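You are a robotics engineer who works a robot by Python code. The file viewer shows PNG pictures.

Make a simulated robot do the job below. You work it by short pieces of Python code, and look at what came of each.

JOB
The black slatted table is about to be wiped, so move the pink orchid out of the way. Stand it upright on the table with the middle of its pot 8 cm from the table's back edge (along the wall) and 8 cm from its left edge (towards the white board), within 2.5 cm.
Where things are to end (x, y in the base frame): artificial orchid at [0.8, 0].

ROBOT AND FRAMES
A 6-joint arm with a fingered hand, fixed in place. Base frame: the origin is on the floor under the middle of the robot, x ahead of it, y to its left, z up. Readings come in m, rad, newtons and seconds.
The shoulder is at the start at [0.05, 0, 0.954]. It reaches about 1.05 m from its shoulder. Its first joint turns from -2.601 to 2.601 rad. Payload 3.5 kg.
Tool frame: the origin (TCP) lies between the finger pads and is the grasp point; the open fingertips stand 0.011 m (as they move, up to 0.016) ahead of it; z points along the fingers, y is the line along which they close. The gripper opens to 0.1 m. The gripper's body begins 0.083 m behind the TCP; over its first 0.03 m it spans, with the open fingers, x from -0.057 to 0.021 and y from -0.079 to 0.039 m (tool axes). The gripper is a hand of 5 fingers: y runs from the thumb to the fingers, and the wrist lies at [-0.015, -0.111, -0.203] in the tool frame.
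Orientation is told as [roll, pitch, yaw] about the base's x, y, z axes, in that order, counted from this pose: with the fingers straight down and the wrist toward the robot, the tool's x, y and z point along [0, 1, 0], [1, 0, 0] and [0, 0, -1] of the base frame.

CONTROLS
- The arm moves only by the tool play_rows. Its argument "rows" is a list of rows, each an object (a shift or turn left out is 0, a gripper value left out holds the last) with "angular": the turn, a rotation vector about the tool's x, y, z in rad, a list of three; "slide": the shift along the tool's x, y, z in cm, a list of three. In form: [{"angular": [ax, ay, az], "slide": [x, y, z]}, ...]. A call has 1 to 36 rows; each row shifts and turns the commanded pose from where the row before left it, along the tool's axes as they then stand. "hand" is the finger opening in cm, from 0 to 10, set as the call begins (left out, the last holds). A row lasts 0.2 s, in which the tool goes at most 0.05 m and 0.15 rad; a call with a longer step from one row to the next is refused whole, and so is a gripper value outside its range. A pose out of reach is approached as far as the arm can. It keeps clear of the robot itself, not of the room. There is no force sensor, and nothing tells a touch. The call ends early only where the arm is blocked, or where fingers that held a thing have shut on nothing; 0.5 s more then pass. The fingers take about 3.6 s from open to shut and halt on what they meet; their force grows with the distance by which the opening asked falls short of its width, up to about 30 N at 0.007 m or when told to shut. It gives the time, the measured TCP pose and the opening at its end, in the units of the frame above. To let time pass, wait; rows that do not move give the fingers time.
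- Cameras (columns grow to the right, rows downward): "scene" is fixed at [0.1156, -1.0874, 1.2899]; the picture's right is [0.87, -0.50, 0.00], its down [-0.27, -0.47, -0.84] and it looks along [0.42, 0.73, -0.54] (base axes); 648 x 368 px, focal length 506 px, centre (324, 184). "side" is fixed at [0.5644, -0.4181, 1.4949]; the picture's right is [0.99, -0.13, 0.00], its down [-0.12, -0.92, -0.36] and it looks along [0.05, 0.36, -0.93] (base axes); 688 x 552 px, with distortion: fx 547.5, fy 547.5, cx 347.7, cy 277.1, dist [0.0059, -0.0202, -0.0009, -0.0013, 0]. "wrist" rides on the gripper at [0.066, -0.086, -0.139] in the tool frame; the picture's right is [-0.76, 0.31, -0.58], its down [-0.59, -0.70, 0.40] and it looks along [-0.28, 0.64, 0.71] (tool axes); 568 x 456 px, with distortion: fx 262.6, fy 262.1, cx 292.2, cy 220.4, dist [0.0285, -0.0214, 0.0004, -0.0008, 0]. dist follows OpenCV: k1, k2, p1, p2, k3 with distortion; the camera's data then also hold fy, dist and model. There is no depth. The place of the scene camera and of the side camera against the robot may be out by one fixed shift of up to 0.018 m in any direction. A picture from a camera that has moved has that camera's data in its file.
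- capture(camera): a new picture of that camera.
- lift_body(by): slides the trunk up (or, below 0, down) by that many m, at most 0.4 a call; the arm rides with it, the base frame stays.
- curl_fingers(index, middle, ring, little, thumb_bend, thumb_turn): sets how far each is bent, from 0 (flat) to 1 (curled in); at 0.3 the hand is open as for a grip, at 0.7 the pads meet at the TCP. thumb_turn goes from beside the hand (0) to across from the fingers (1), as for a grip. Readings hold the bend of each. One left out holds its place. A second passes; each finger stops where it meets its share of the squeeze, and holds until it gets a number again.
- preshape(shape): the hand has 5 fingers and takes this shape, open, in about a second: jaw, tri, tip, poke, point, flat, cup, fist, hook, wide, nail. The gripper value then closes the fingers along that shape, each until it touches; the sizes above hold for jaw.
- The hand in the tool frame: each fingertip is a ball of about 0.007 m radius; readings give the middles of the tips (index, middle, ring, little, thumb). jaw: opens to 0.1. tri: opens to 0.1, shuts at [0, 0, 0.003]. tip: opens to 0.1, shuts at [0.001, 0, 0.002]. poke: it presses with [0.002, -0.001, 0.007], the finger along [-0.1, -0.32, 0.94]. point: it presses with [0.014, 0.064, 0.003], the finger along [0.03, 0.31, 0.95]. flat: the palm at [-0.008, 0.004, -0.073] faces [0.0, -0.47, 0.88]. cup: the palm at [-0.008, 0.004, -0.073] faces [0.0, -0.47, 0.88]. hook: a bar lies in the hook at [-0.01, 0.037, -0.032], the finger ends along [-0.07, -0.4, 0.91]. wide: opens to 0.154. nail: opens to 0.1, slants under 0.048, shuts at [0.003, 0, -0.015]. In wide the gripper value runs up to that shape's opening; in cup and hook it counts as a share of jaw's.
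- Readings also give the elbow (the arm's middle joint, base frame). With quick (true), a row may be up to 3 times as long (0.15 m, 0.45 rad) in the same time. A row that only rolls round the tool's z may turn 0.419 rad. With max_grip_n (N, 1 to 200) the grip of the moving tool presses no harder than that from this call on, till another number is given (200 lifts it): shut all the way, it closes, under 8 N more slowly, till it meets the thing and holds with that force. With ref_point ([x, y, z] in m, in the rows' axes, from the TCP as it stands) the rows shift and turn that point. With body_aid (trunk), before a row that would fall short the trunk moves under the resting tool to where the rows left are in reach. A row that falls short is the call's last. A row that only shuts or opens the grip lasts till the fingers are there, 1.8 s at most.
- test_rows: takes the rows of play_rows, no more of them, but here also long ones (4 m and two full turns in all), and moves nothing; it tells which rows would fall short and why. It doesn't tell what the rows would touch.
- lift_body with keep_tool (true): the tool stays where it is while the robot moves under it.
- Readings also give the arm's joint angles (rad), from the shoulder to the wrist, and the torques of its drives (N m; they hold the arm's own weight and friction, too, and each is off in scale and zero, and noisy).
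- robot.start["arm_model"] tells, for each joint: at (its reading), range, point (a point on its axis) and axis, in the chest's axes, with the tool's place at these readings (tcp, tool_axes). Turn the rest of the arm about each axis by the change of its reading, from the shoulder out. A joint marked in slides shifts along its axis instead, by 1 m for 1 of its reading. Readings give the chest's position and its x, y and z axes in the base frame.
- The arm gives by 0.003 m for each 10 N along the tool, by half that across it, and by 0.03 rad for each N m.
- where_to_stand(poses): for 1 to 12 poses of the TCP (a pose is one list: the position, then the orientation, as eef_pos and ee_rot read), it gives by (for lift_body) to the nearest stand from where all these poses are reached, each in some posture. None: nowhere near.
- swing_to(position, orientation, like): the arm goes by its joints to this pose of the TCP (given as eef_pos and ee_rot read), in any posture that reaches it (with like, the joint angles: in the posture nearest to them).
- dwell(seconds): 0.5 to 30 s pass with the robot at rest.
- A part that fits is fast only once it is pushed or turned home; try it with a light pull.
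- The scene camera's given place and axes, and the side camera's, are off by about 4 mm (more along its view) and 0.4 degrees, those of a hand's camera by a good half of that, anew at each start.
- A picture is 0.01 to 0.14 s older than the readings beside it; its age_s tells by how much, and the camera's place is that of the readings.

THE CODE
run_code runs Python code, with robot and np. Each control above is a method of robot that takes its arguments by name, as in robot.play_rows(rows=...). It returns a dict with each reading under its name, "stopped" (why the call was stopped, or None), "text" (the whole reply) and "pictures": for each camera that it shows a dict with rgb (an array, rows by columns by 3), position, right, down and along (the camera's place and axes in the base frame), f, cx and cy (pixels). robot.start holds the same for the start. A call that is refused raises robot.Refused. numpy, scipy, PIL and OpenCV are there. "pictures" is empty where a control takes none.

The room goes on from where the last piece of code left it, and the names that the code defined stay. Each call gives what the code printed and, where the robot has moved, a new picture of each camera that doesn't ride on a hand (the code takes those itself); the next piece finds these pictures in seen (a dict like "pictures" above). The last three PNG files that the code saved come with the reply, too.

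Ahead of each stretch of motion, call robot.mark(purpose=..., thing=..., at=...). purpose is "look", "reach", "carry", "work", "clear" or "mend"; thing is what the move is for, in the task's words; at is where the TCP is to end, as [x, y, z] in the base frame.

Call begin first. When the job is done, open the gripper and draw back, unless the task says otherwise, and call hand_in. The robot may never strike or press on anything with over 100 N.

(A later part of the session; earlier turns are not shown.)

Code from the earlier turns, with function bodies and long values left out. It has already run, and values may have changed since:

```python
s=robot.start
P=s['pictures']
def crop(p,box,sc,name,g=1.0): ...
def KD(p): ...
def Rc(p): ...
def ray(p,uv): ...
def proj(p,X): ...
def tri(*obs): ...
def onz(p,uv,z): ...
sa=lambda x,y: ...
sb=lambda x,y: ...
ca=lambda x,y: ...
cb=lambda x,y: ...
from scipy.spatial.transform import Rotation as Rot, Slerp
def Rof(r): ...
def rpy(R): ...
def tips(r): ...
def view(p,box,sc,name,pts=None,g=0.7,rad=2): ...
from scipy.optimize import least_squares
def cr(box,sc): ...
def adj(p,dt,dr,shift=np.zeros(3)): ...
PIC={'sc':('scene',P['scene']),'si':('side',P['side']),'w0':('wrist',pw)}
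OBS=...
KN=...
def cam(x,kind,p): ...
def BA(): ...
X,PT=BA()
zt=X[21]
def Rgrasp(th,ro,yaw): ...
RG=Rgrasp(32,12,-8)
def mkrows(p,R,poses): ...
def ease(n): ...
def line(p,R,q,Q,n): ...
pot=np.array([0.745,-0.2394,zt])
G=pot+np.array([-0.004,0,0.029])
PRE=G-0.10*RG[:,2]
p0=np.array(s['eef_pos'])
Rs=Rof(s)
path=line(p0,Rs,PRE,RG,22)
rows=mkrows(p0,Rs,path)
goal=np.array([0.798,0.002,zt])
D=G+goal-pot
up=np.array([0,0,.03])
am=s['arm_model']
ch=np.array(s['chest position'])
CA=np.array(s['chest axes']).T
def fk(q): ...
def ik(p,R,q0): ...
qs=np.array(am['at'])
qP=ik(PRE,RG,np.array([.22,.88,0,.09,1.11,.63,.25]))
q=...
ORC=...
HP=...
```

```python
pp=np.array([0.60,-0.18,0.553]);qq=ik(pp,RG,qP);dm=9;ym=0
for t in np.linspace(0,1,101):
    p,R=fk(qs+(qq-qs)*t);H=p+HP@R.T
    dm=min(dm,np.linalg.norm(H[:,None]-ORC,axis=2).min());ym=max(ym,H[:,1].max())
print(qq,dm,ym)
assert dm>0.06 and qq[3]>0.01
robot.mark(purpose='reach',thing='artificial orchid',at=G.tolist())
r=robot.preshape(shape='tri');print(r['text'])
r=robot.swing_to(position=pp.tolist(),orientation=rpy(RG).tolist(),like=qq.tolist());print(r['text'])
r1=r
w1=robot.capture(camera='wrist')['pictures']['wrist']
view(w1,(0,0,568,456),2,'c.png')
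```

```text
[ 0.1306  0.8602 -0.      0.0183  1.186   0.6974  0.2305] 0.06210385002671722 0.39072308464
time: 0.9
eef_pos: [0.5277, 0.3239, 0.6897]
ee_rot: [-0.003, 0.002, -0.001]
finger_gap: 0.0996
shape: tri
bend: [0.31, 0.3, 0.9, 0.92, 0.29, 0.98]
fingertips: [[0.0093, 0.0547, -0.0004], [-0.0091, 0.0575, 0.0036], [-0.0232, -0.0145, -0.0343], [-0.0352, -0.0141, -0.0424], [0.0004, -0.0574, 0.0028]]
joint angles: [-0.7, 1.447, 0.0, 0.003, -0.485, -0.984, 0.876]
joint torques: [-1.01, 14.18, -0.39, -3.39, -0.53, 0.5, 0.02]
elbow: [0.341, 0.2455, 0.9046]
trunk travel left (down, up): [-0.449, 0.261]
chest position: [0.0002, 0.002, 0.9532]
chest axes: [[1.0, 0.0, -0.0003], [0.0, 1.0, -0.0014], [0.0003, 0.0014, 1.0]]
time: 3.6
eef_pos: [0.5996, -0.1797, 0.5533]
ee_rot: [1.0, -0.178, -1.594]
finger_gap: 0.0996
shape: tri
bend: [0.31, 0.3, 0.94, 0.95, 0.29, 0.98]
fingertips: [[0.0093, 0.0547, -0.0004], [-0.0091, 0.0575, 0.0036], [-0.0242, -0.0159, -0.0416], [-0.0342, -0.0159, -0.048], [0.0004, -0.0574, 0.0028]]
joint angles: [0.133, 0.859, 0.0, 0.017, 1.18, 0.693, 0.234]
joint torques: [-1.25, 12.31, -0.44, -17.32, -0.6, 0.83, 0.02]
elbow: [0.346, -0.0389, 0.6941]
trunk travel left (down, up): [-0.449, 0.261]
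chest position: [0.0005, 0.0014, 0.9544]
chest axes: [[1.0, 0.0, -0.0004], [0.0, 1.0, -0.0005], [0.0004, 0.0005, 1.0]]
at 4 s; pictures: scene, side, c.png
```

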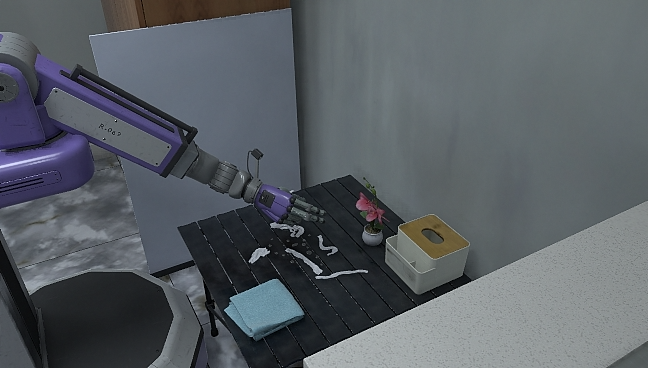

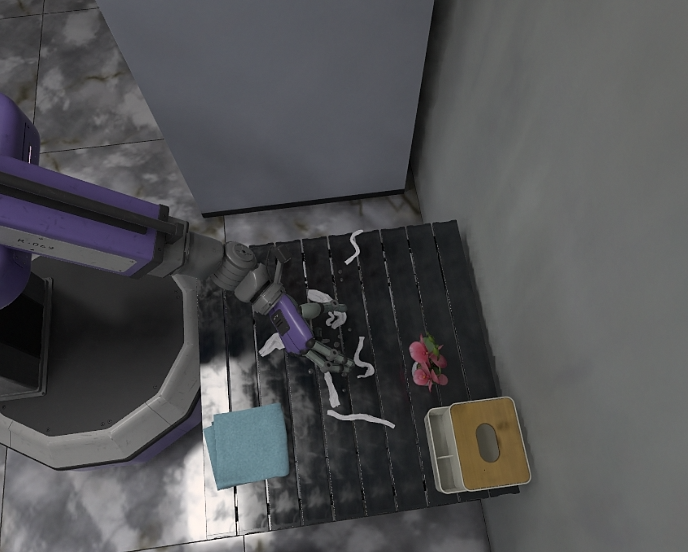

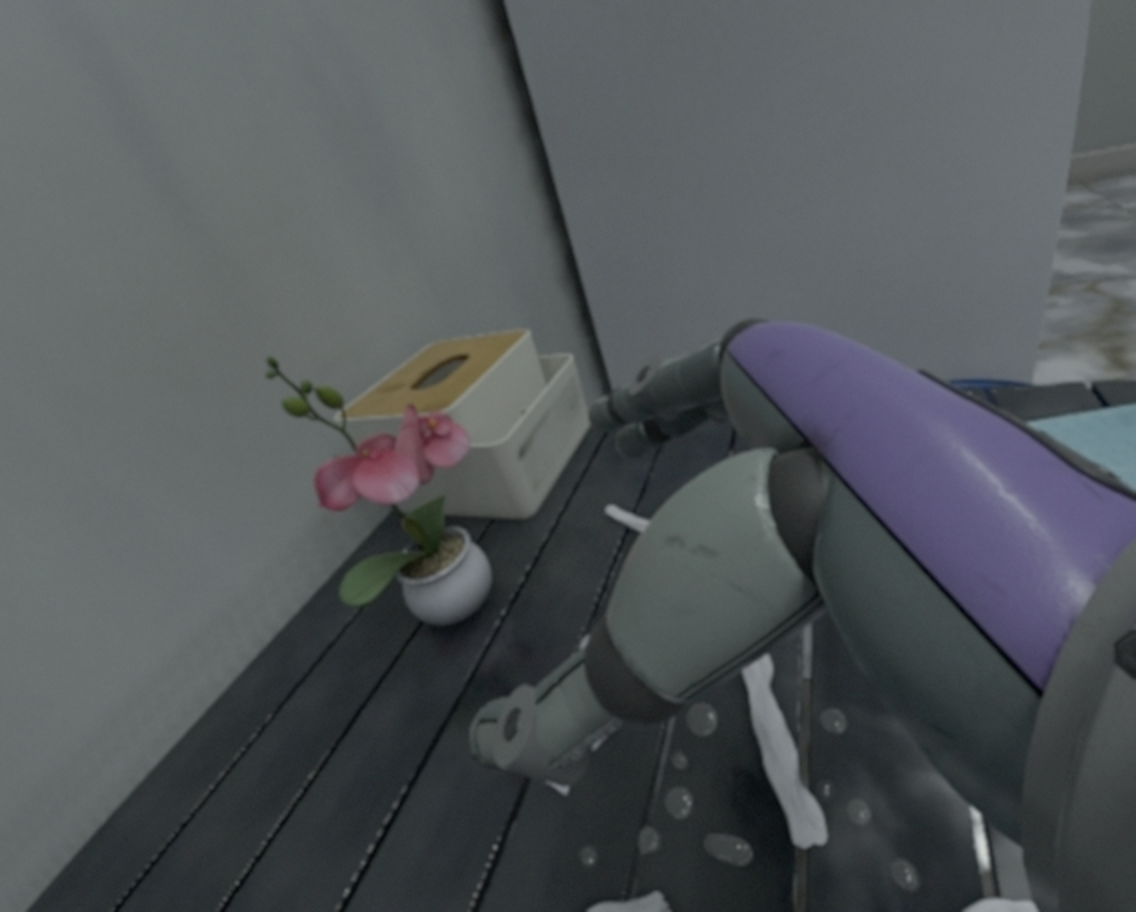

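```python
S1=dict(seen)
W1=cam(X,'wrist',w1)
view(w1,(120,160,330,330),6,'c.png',[PT['tip'],PT['fl1'],PT['fl2'],PT['s3'],[0.7451,-0.2394,0.4492],[0.7449,-0.2394,0.4732]])
view(cam(X,'scene',S1['scene']),(240,165,400,255),8,'a.png',tips(r1))
view(cam(X,'side',S1['side']),(260,280,380,400),8,'b.png',tips(r1))
```

```text
at 4 s; pictures: c.png, a.png, b.png
```

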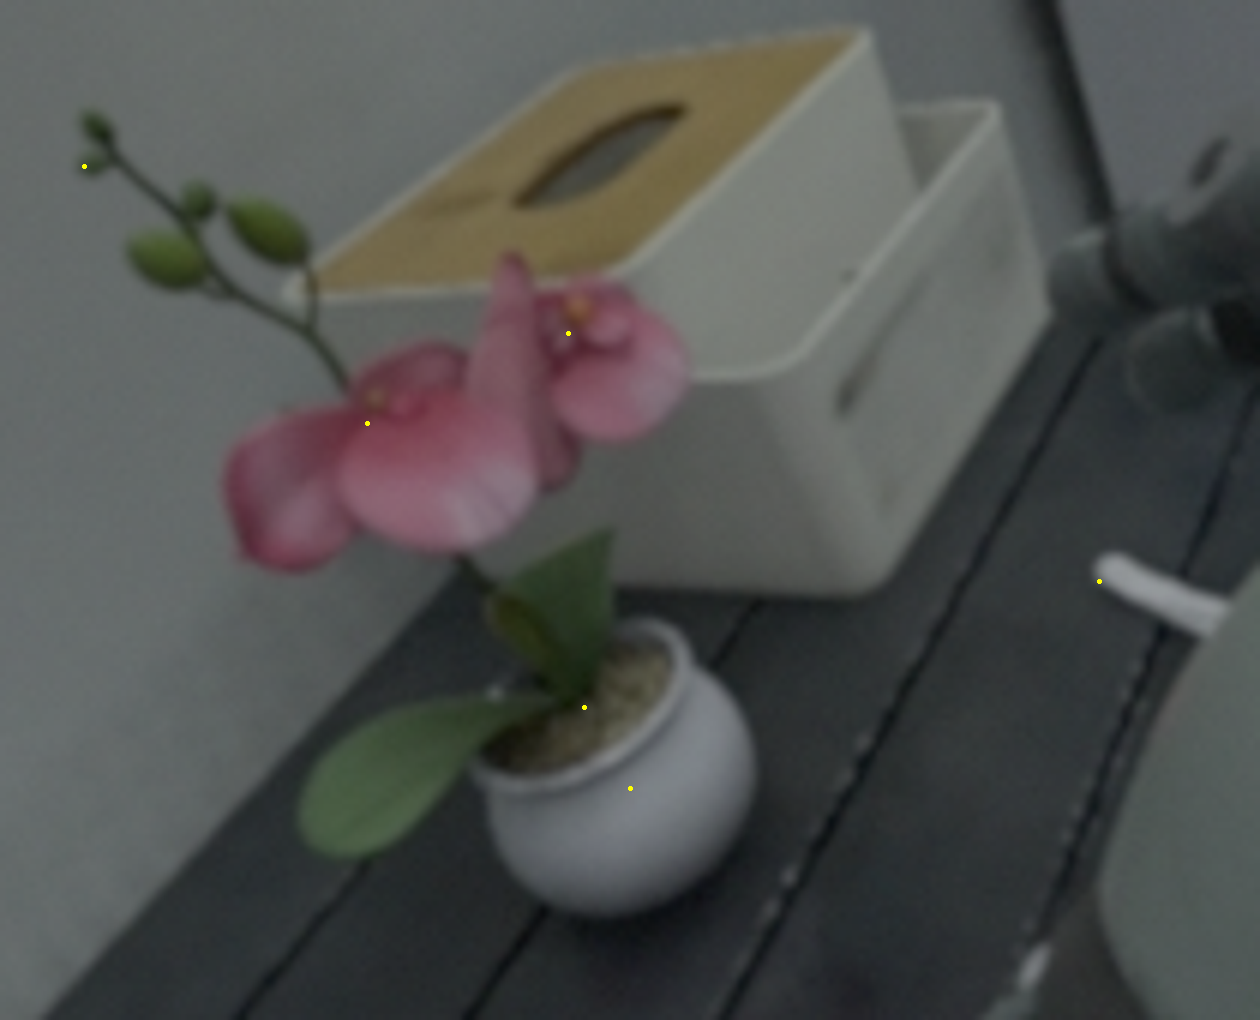

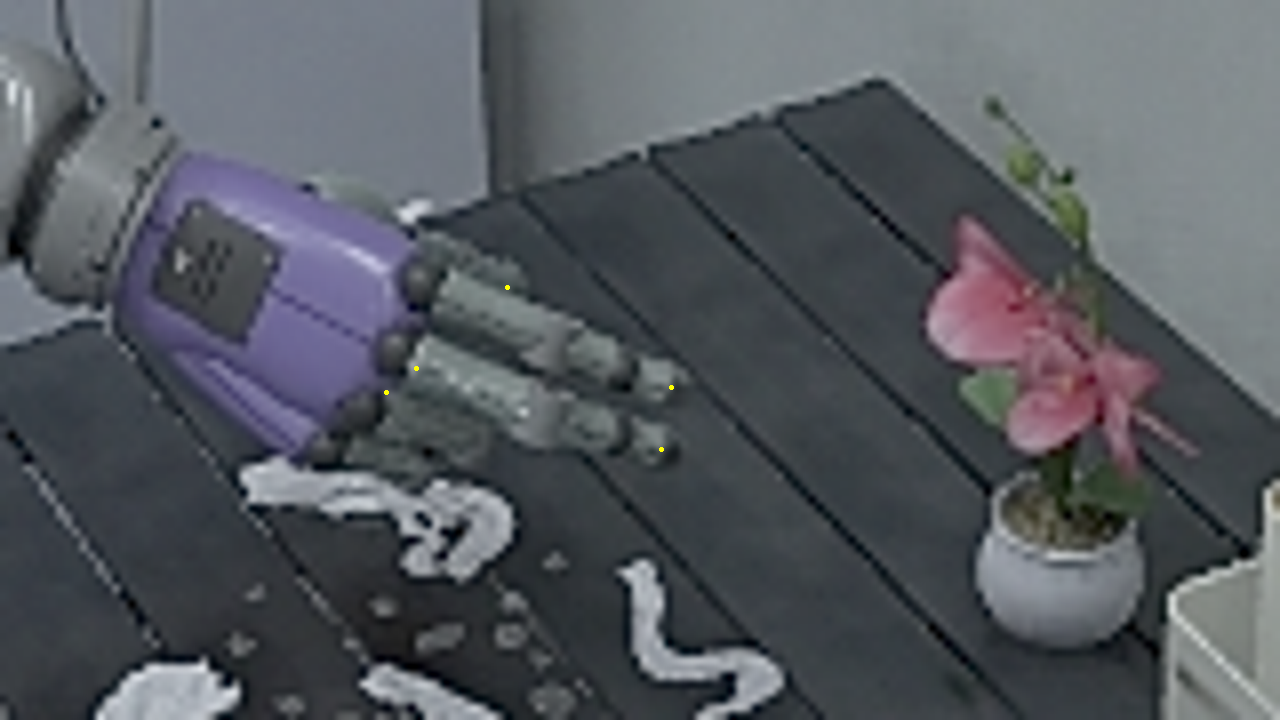

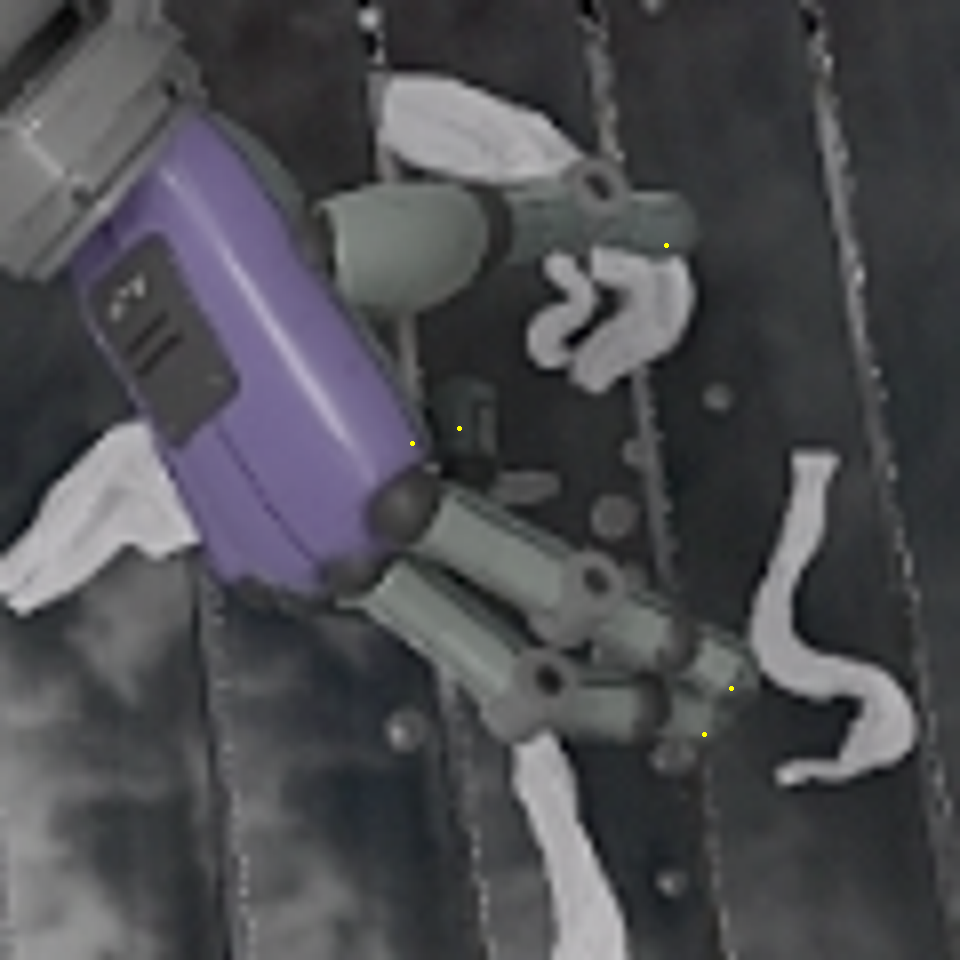

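```python
w6=cr((120,160),6);w2=cr((0,0),2);a8=cr((240,165),8);b8=cr((260,280),8)
PIC['w1']=('wrist',w1)
OBS['fl1'][1]['w1']=w6(376,400);OBS['fl2'][1]['w1']=w6(577,310);OBS['s3'][1]['w1']=w6(1100,564)
OBS['d3'][1]['w1']=w2(702,719);OBS['d4'][1]['w1']=w2(679,803);OBS['s7'][1]['w1']=w2(809,846)
OBS['rim']=(0,{'sc':ca(387,625),'w1':w6(581,706)})
OBS['pot']=(0,{'sc':ca(383,690),'w1':w6(622,782)})
T1=tips(r1)
KN+=[('sc',T1[0],a8(664,382)),('sc',T1[1],a8(656,442)),('si',T1[0],b8(724,668)),('si',T1[1],b8(697,716)),('si',T1[4],b8(664,226))]
X,PT=BA();print(PT)
SC=cam(X,'scene',P['scene']);SI=cam(X,'side',P['side']);W1=cam(X,'wrist',w1);zt=X[21]
print('leafR',tri((SC,ca(480,612)),(W1,w6(612,530))))
print('leafL',tri((SC,ca(275,470)),(W1,w6(315,845)),(SI,cb(352,298))))
print('petL',tri((SC,ca(235,410)),(W1,w6(490,530)),(SI,cb(235,390))))
print('pet2',tri((SC,ca(330,535)),(W1,w6(680,390)),(SI,cb(268,635))))
def ring(c,r,z,n=36): 
    a=np.linspace(0,2*np.pi,n,endpoint=False);return np.c_[c[0]+r*np.cos(a),c[1]+r*np.sin(a),np.full(n,z)]
c=(PT['rim']+PT['pot'])/2
pts=np.r_[ring(c,.0235,PT['rim'][2]),ring(c,.0275,zt+.021),ring(c,.017,zt)]
view(W1,(160,230,270,325),10,'c.png',pts)
view(SC,(350,215,395,255),16,'a.png',pts)
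view(SI,(400,345,455,400),14,'b.png',pts)
```

```text
cost 18.092667382874225 par [ 0.0052 -0.0093 -0.0015 -0.0005  0.0009  0.0014  0.0013  0.0049  0.0021
  0.0012  0.0003 -0.0048 -0.0009 -0.0025 -0.0026 -0.0006  0.0021  0.0024
  0.0019  0.0005 -0.0007] ztab 0.4285645874326101 +- 0.0009652968515027654
{'BL': array([0.8805, 0.0807, 0.4285]), 'FL': array([0.314 , 0.0801, 0.4285]), 's1': array([0.6745, 0.0824, 0.4287]), 's2': array([0.627 , 0.0118, 0.4295]), 's3': array([ 0.6746, -0.3324,  0.4285]), 's4': array([ 0.551 , -0.2892,  0.429 ]), 's5': array([ 0.6385, -0.1508,  0.429 ]), 's6': array([ 0.4335, -0.1588,  0.4285]), 's7': array([ 0.5364, -0.157 ,  0.4284]), 's8': array([ 0.617 , -0.2297,  0.429 ]), 'd1': array([ 0.6133, -0.0051,  0.4282]), 'd2': array([ 0.6135, -0.023 ,  0.4283]), 'd3': array([ 0.5823, -0.1949,  0.4279]), 'd4': array([ 0.5859, -0.1589,  0.4282]), 'fl1': array([ 0.739 , -0.2283,  0.555 ]), 'fl2': array([ 0.7276, -0.267 ,  0.5474]), 'tip': array([ 0.7349, -0.2083,  0.6147]), 'rim': array([ 0.7491, -0.2405,  0.4692]), 'pot': array([ 0.7496, -0.2407,  0.4458])}
leafR (array([ 0.7561, -0.2729,  0.4902]), [0.003, 0.003])
leafL (array([ 0.7493, -0.1835,  0.4927]), [0.0038, 0.0032, 0.0011])
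petL (array([ 0.7114, -0.2128,  0.5407]), [0.0013, 0.0014, 0.0005])
pet2 (array([ 0.7106, -0.265 ,  0.5309]), [0.0012, 0.0008, 0.0012])
at 4 s; pictures: c.png, a.png, b.png
```

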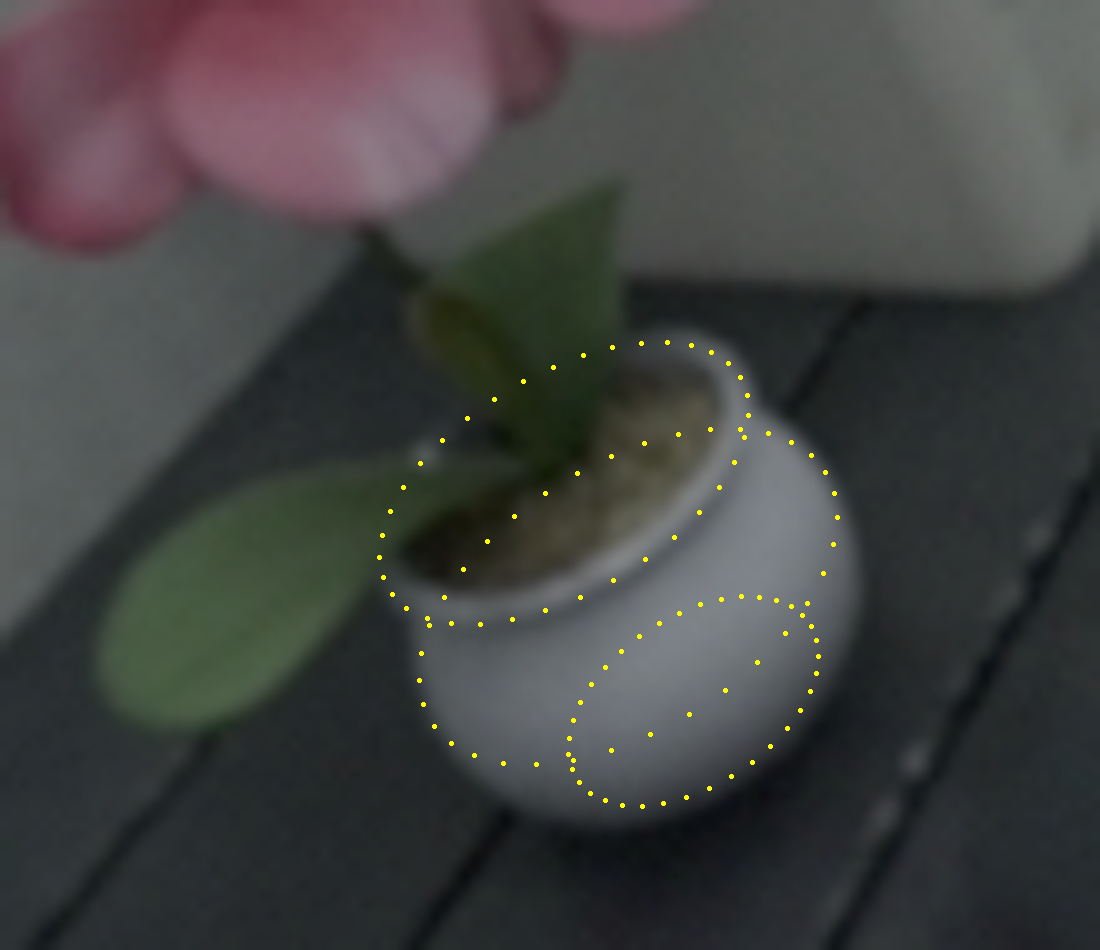

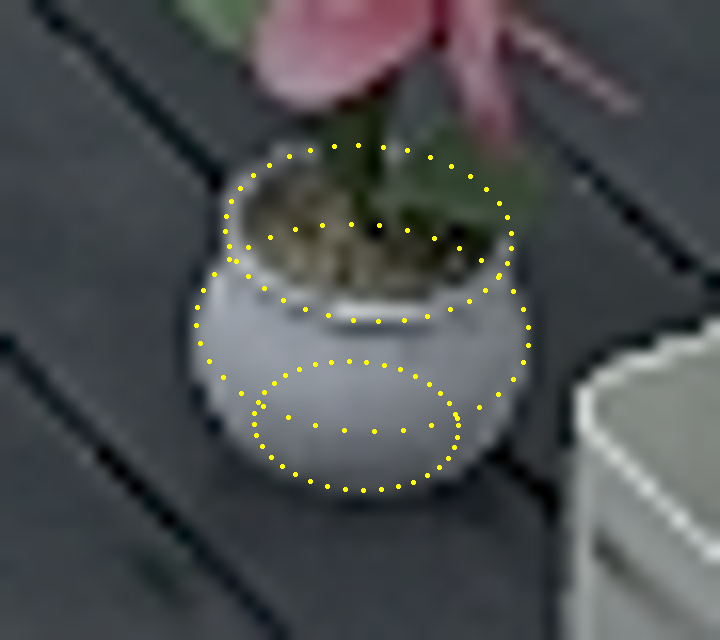

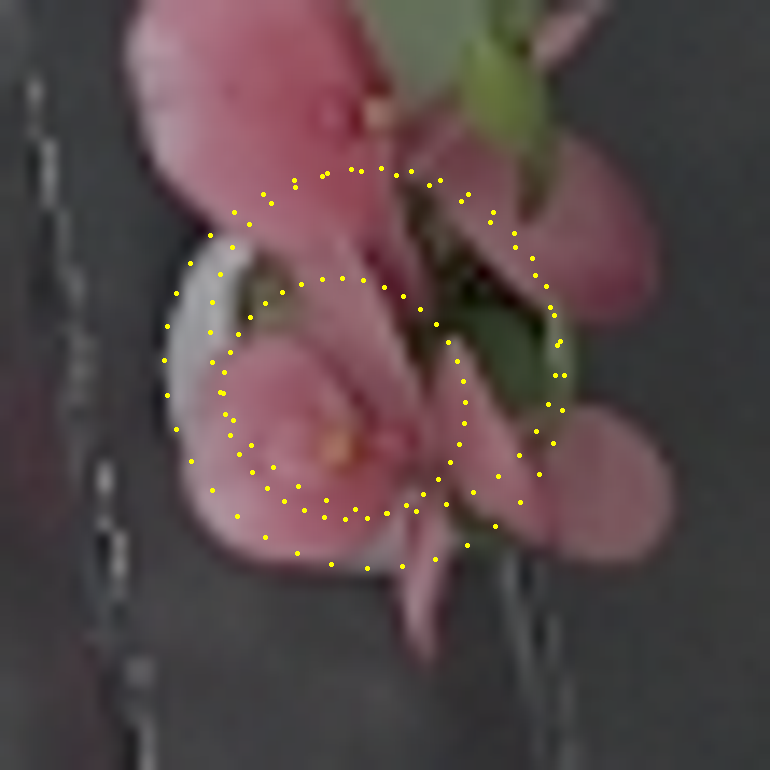

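```python
pot=np.array([0.749,-0.241,zt])
RG=Rgrasp(35,8,-7)
G=np.array([0.7465,-0.2407,zt+0.026])
def bez(cp,R,Q,n,rend=1.0):
    from math import comb
    cp=np.array(cp);m=len(cp)-1;u=np.linspace(0,1,400)
    B=sum(comb(m,i)*(u**i*(1-u)**(m-i))[:,None]*cp[i] for i in range(m+1))
    L=np.r_[0,np.cumsum(np.linalg.norm(np.diff(B,axis=0),axis=1))];L/=L[-1]
    sl=Slerp([0,1],Rot.from_matrix([R,Q]))
    return [(np.array([np.interp(t,L,B[:,k]) for k in range(3)]),sl(min(1,t/rend)).as_matrix()) for t in ease(n)]
p=np.array(r['eef_pos']);R=Rof(r)
path=bez([p,G-.13*RG[:,2],G-.07*RG[:,2],G],R,RG,13,.6)
print(np.array([a for a,b in path]))
rows=mkrows(p,R,path)
t=robot.test_rows(rows=rows)['text'];print(t)
if 'would fall short: row' not in t:
    robot.mark(purpose='reach',thing='artificial orchid',at=G.tolist())
    r=robot.play_rows(rows=rows,hand=8.4);print(r['text'])
    r2=r
    w2p=robot.capture(camera='wrist')['pictures']['wrist']
    view(cam(X,'wrist',w2p),(130,120,430,420),4,'c.png',np.r_[tips(r),ring(pot,.0235,zt+.0415)])
    view(cam(X,'scene',robot.capture(camera='scene')['pictures']['scene']),(300,170,420,270),9,'a.png',tips(r))
    view(cam(X,'side',robot.capture(camera='side')['pictures']['side']),(340,310,470,430),8,'b.png',tips(r))
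```

```text
[[ 0.6016 -0.182   0.5521]
 [ 0.6073 -0.1881  0.5487]
 [ 0.6163 -0.1966  0.5432]
 [ 0.6286 -0.2062  0.5355]
 [ 0.6435 -0.2154  0.5258]
 [ 0.6602 -0.223   0.5146]
 [ 0.6778 -0.2289  0.5027]
 [ 0.6951 -0.2331  0.4906]
 [ 0.7113 -0.236   0.4793]
 [ 0.7254 -0.238   0.4694]
 [ 0.7366 -0.2395  0.4616]
 [ 0.7439 -0.2404  0.4564]
 [ 0.7465 -0.2407  0.4546]]
every row is in reach
fingertips at the last pose, as now bent (base frame): [[0.75, -0.296, 0.468], [0.742, -0.299, 0.452], [0.7, -0.222, 0.457], [0.689, -0.223, 0.453], [0.752, -0.184, 0.446]]
time: 7.3
eef_pos: [0.746, -0.2415, 0.4557]
ee_rot: [0.956, -0.116, -1.612]
finger_gap: 0.0796
shape: tri
bend: [0.38, 0.36, 0.94, 0.95, 0.36, 0.98]
fingertips: [[0.0087, 0.0478, 0.0019], [-0.009, 0.0483, 0.0045], [-0.0242, -0.0159, -0.0416], [-0.0342, -0.0159, -0.048], [0.0002, -0.0498, 0.0029]]
joint angles: [0.209, 0.923, 0.0, 0.194, 1.304, 0.585, 0.091]
joint torques: [-0.75, 16.05, -0.4, -15.97, -0.54, 0.61, -0.05]
elbow: [0.4963, -0.0978, 0.6091]
joints allow a turn about the tool's z of: [1.222, -4.363]
trunk travel left (down, up): [-0.449, 0.261]
chest position: [0.0009, 0.0013, 0.9544]
chest axes: [[1.0, 0.0, -0.0007], [0.0, 1.0, -0.0003], [0.0007, 0.0003, 1.0]]
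at 7 s; pictures: scene, side, c.png, a.png, b.png
```

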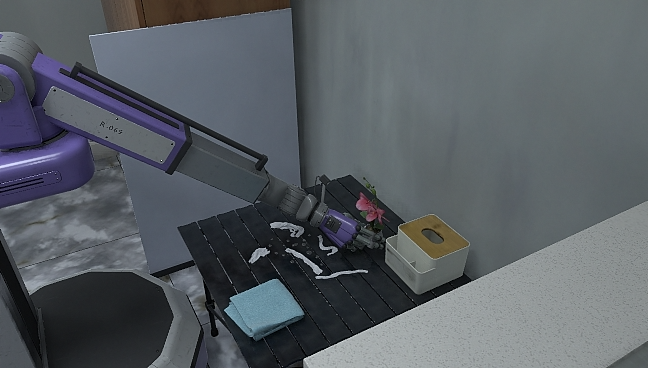

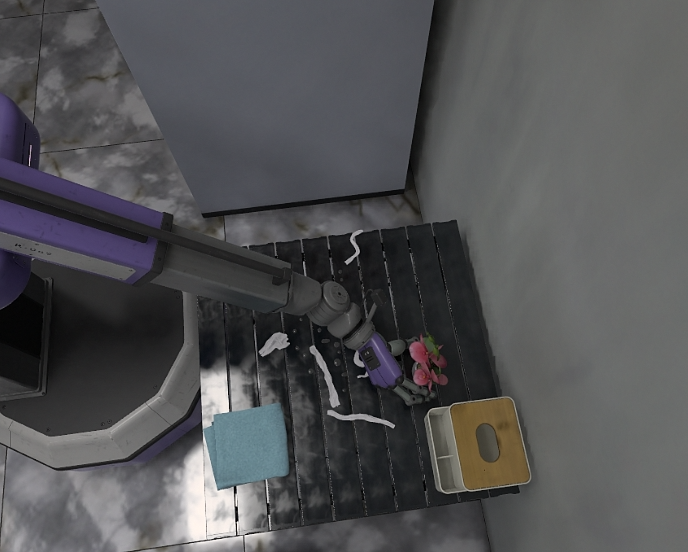

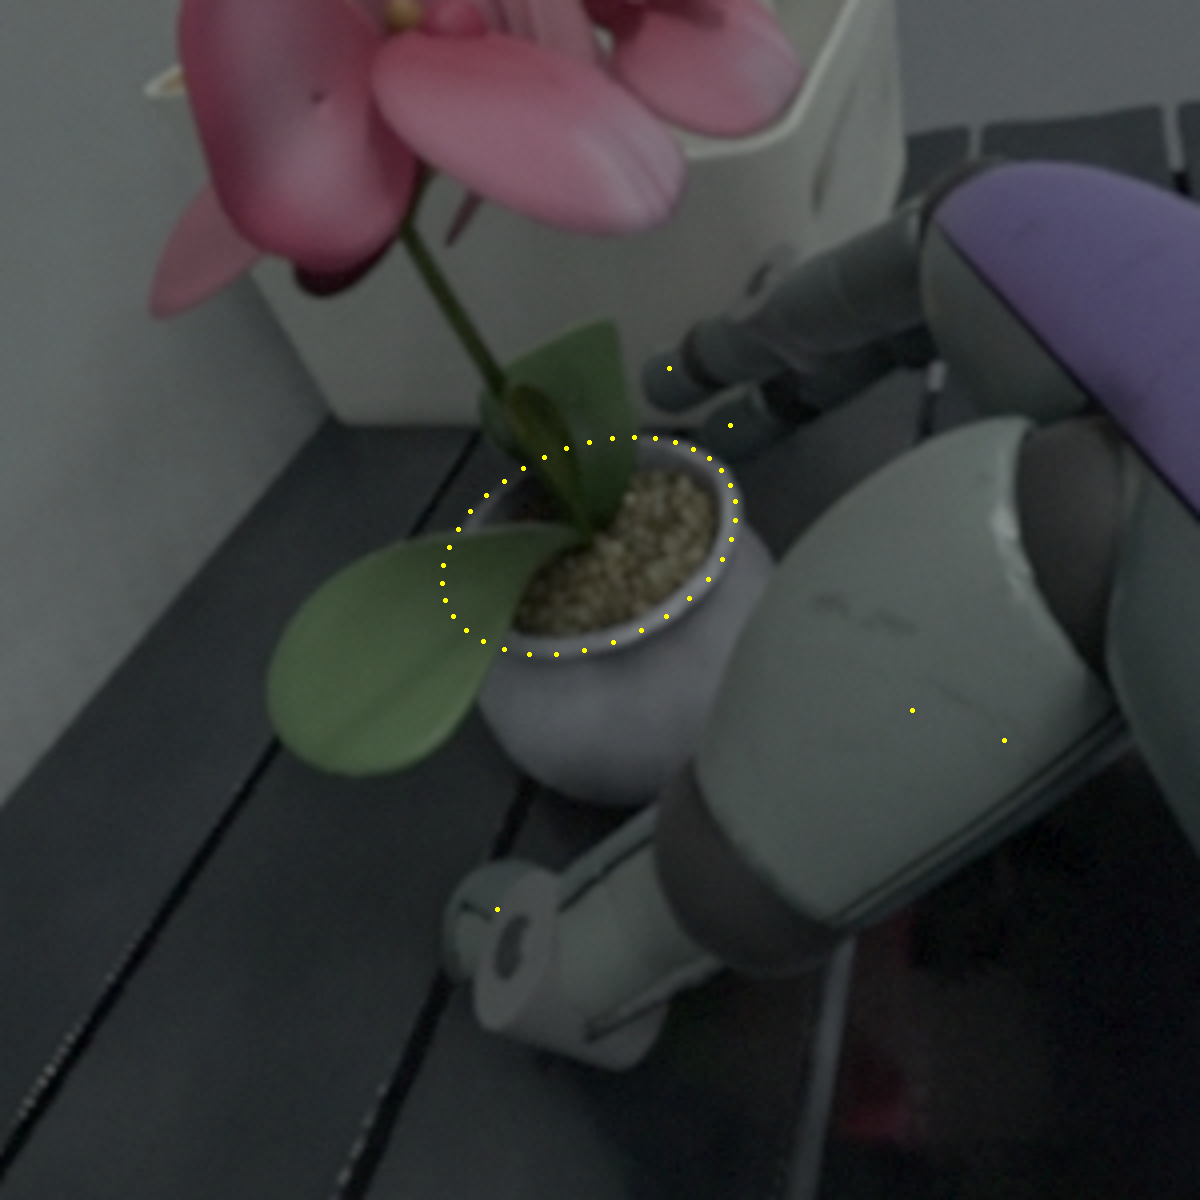

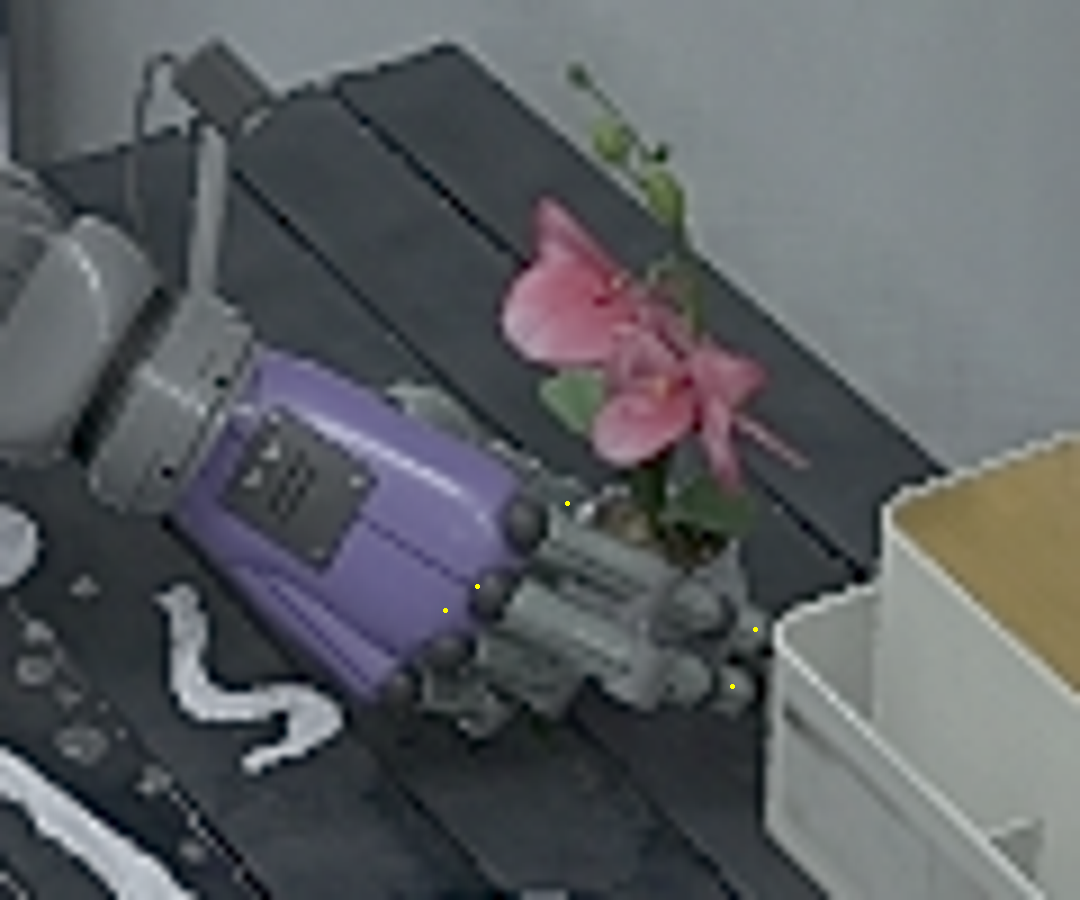

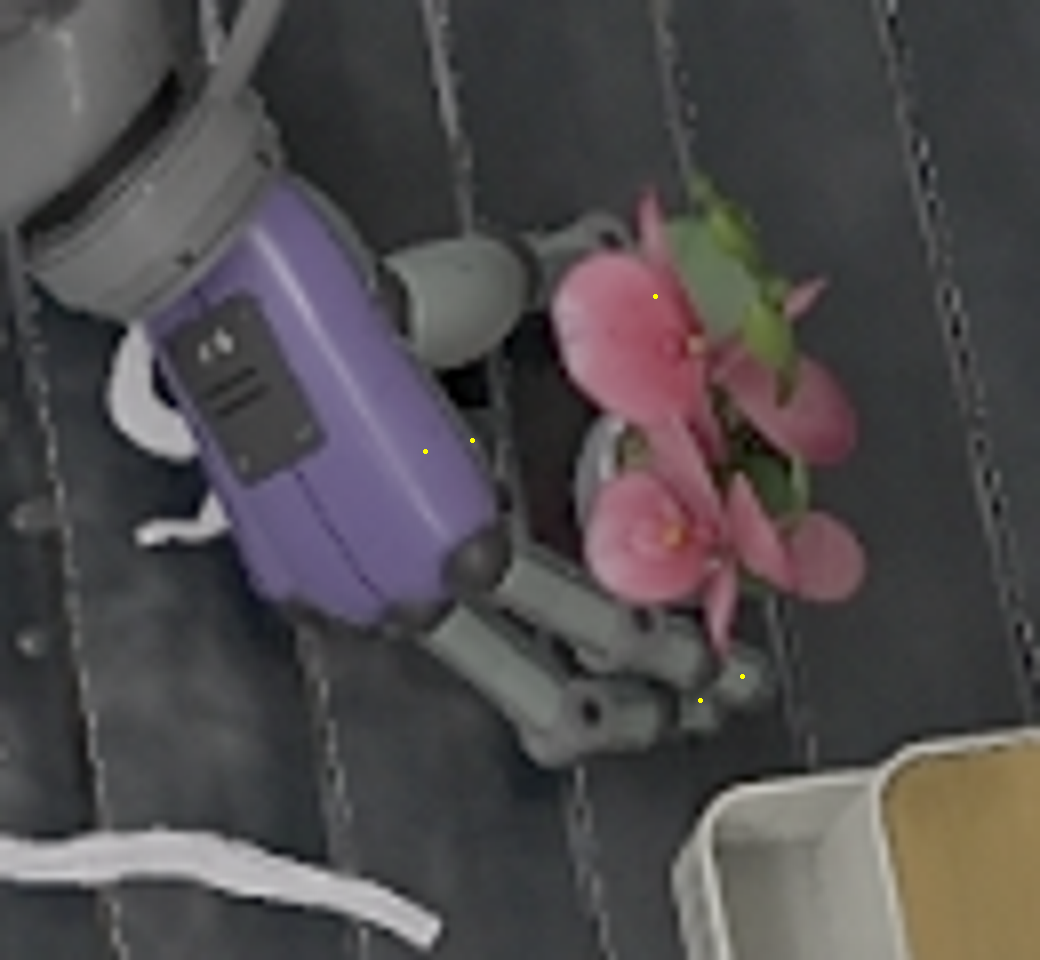

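```python
r=robot.play_rows(rows=[{}],hand=0,max_grip_n=12);print(r['text'])
r3=r
def look(r,c,bs=(300,150,420,270),bi=(340,310,470,430)):
    out={k:cam(X,k,robot.capture(camera=k)['pictures'][k]) for k in('wrist','scene','side')}
    pts=np.r_[tips(r),ring(c,.0235,c[2]+.0415)]
    view(out['wrist'],(130,120,430,420),4,'c.png',pts)
    view(out['scene'],bs,8,'a.png',pts,rad=1)
    view(out['side'],bi,8,'b.png',pts,rad=1)
    return out
L3=look(r,pot)
```

```text
time: 9.9
eef_pos: [0.746, -0.2415, 0.4559]
ee_rot: [0.957, -0.116, -1.613]
finger_gap: 0.0443
shape: tri
bend: [0.56, 0.54, 0.98, 1.0, 0.5, 1.0]
fingertips: [[0.0093, 0.0254, 0.0038], [-0.0088, 0.0268, 0.004], [-0.0231, -0.0196, -0.0483], [-0.0316, -0.0183, -0.0564], [0.001, -0.0346, 0.0031]]
joint angles: [0.209, 0.923, 0.0, 0.194, 1.306, 0.585, 0.091]
joint torques: [-0.81, 15.64, -0.38, -15.7, -0.53, 0.52, -0.13]
elbow: [0.4957, -0.0953, 0.6085]
joints allow a turn about the tool's z of: [1.222, -4.363]
trunk travel left (down, up): [-0.449, 0.261]
chest position: [0.0008, 0.0013, 0.9544]
chest axes: [[1.0, 0.0, -0.0006], [0.0, 1.0, -0.0003], [0.0006, 0.0003, 1.0]]
at 10 s; pictures: scene, side, c.png, a.png, b.png
```

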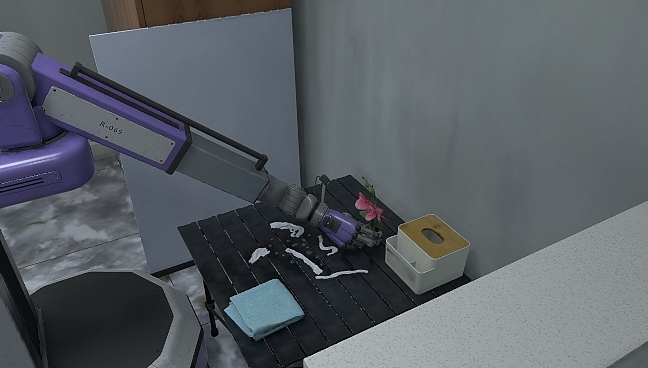

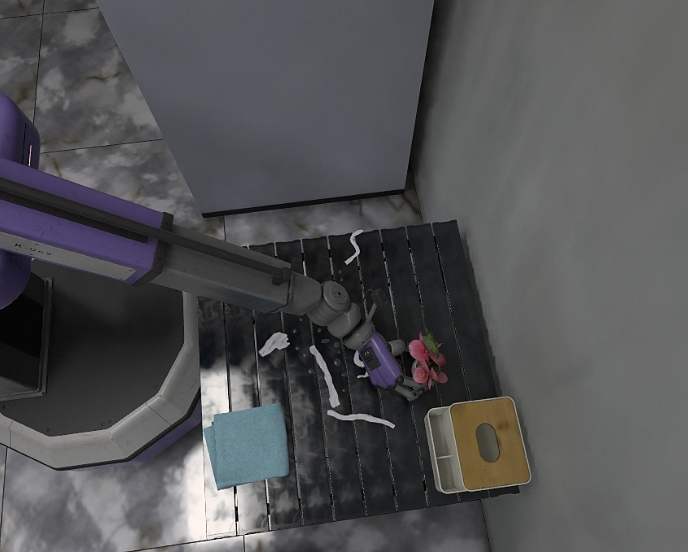

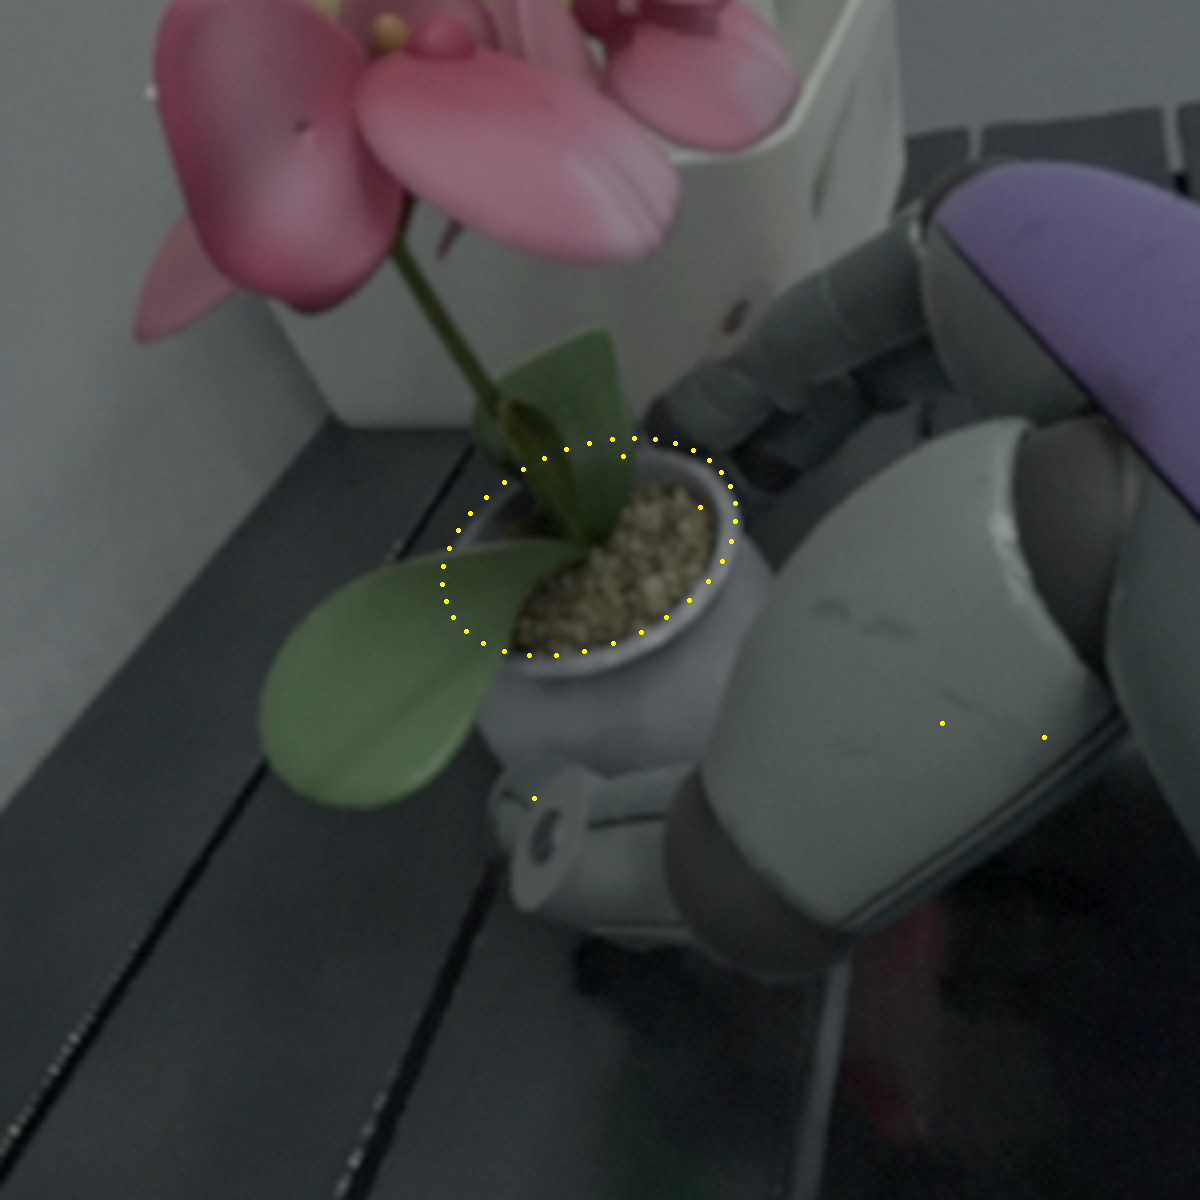

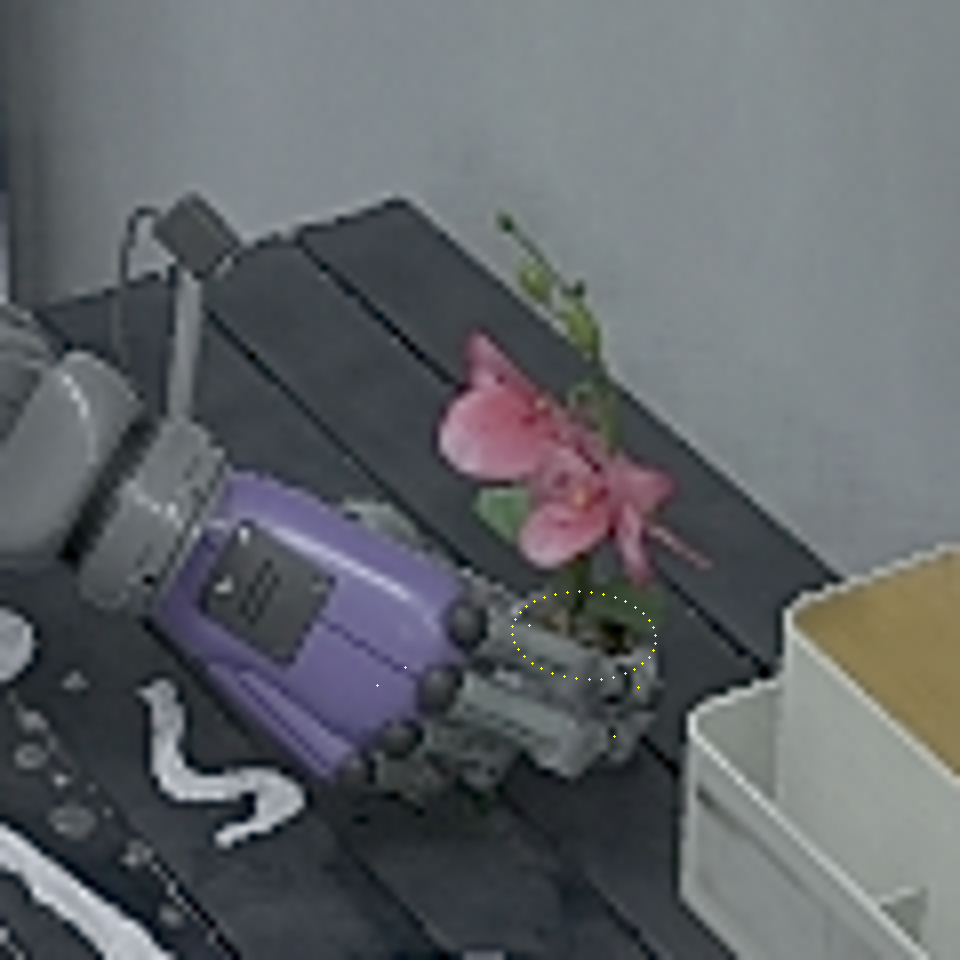

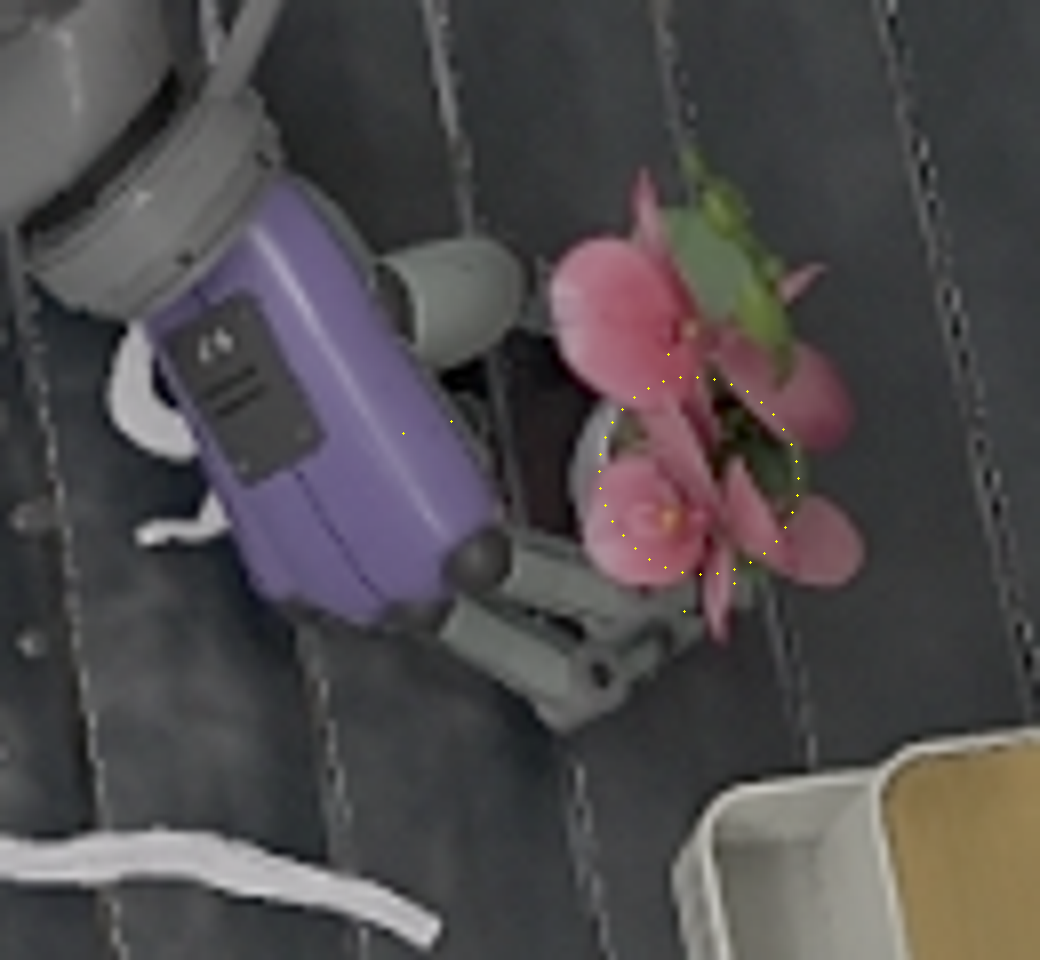

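```python
goal=np.array([0.8003,0.0005,zt])
pg=np.array(r['eef_pos']);Rg=Rof(r)
potg=pot+np.array([-0.0005,0.0025,0])
D=pg+goal-potg
robot.mark(purpose='carry',thing='artificial orchid',at=D.tolist())
r=robot.play_rows(rows=mkrows(pg,Rg,bez([pg,pg+[0,0,.022],pg+[.002,.01,.035]],Rg,Rg,5)));print(r['text'])
L4=look(r,potg+np.array(r['eef_pos'])-pg)
```

```text
time: 11.3
eef_pos: [0.748, -0.2321, 0.4892]
ee_rot: [0.957, -0.118, -1.615]
finger_gap: 0.0443
shape: tri
bend: [0.56, 0.54, 1.0, 1.0, 0.5, 1.0]
fingertips: [[0.0093, 0.0254, 0.0038], [-0.0088, 0.0268, 0.004], [-0.0228, -0.0195, -0.0551], [-0.0314, -0.017, -0.0611], [0.0001, -0.0353, 0.0035]]
joint angles: [0.19, 0.967, 0.0, 0.175, 1.384, 0.592, 0.009]
joint torques: [-0.87, 16.07, -0.73, -15.53, -0.82, 0.68, 0.06]
elbow: [0.502, -0.0896, 0.6372]
joints allow a turn about the tool's z of: [1.222, -4.189]
trunk travel left (down, up): [-0.449, 0.261]
chest position: [0.0009, 0.0013, 0.9544]
chest axes: [[1.0, 0.0, -0.0008], [0.0, 1.0, -0.0003], [0.0008, 0.0003, 1.0]]
at 11 s; pictures: scene, side, c.png, a.png, b.png
```

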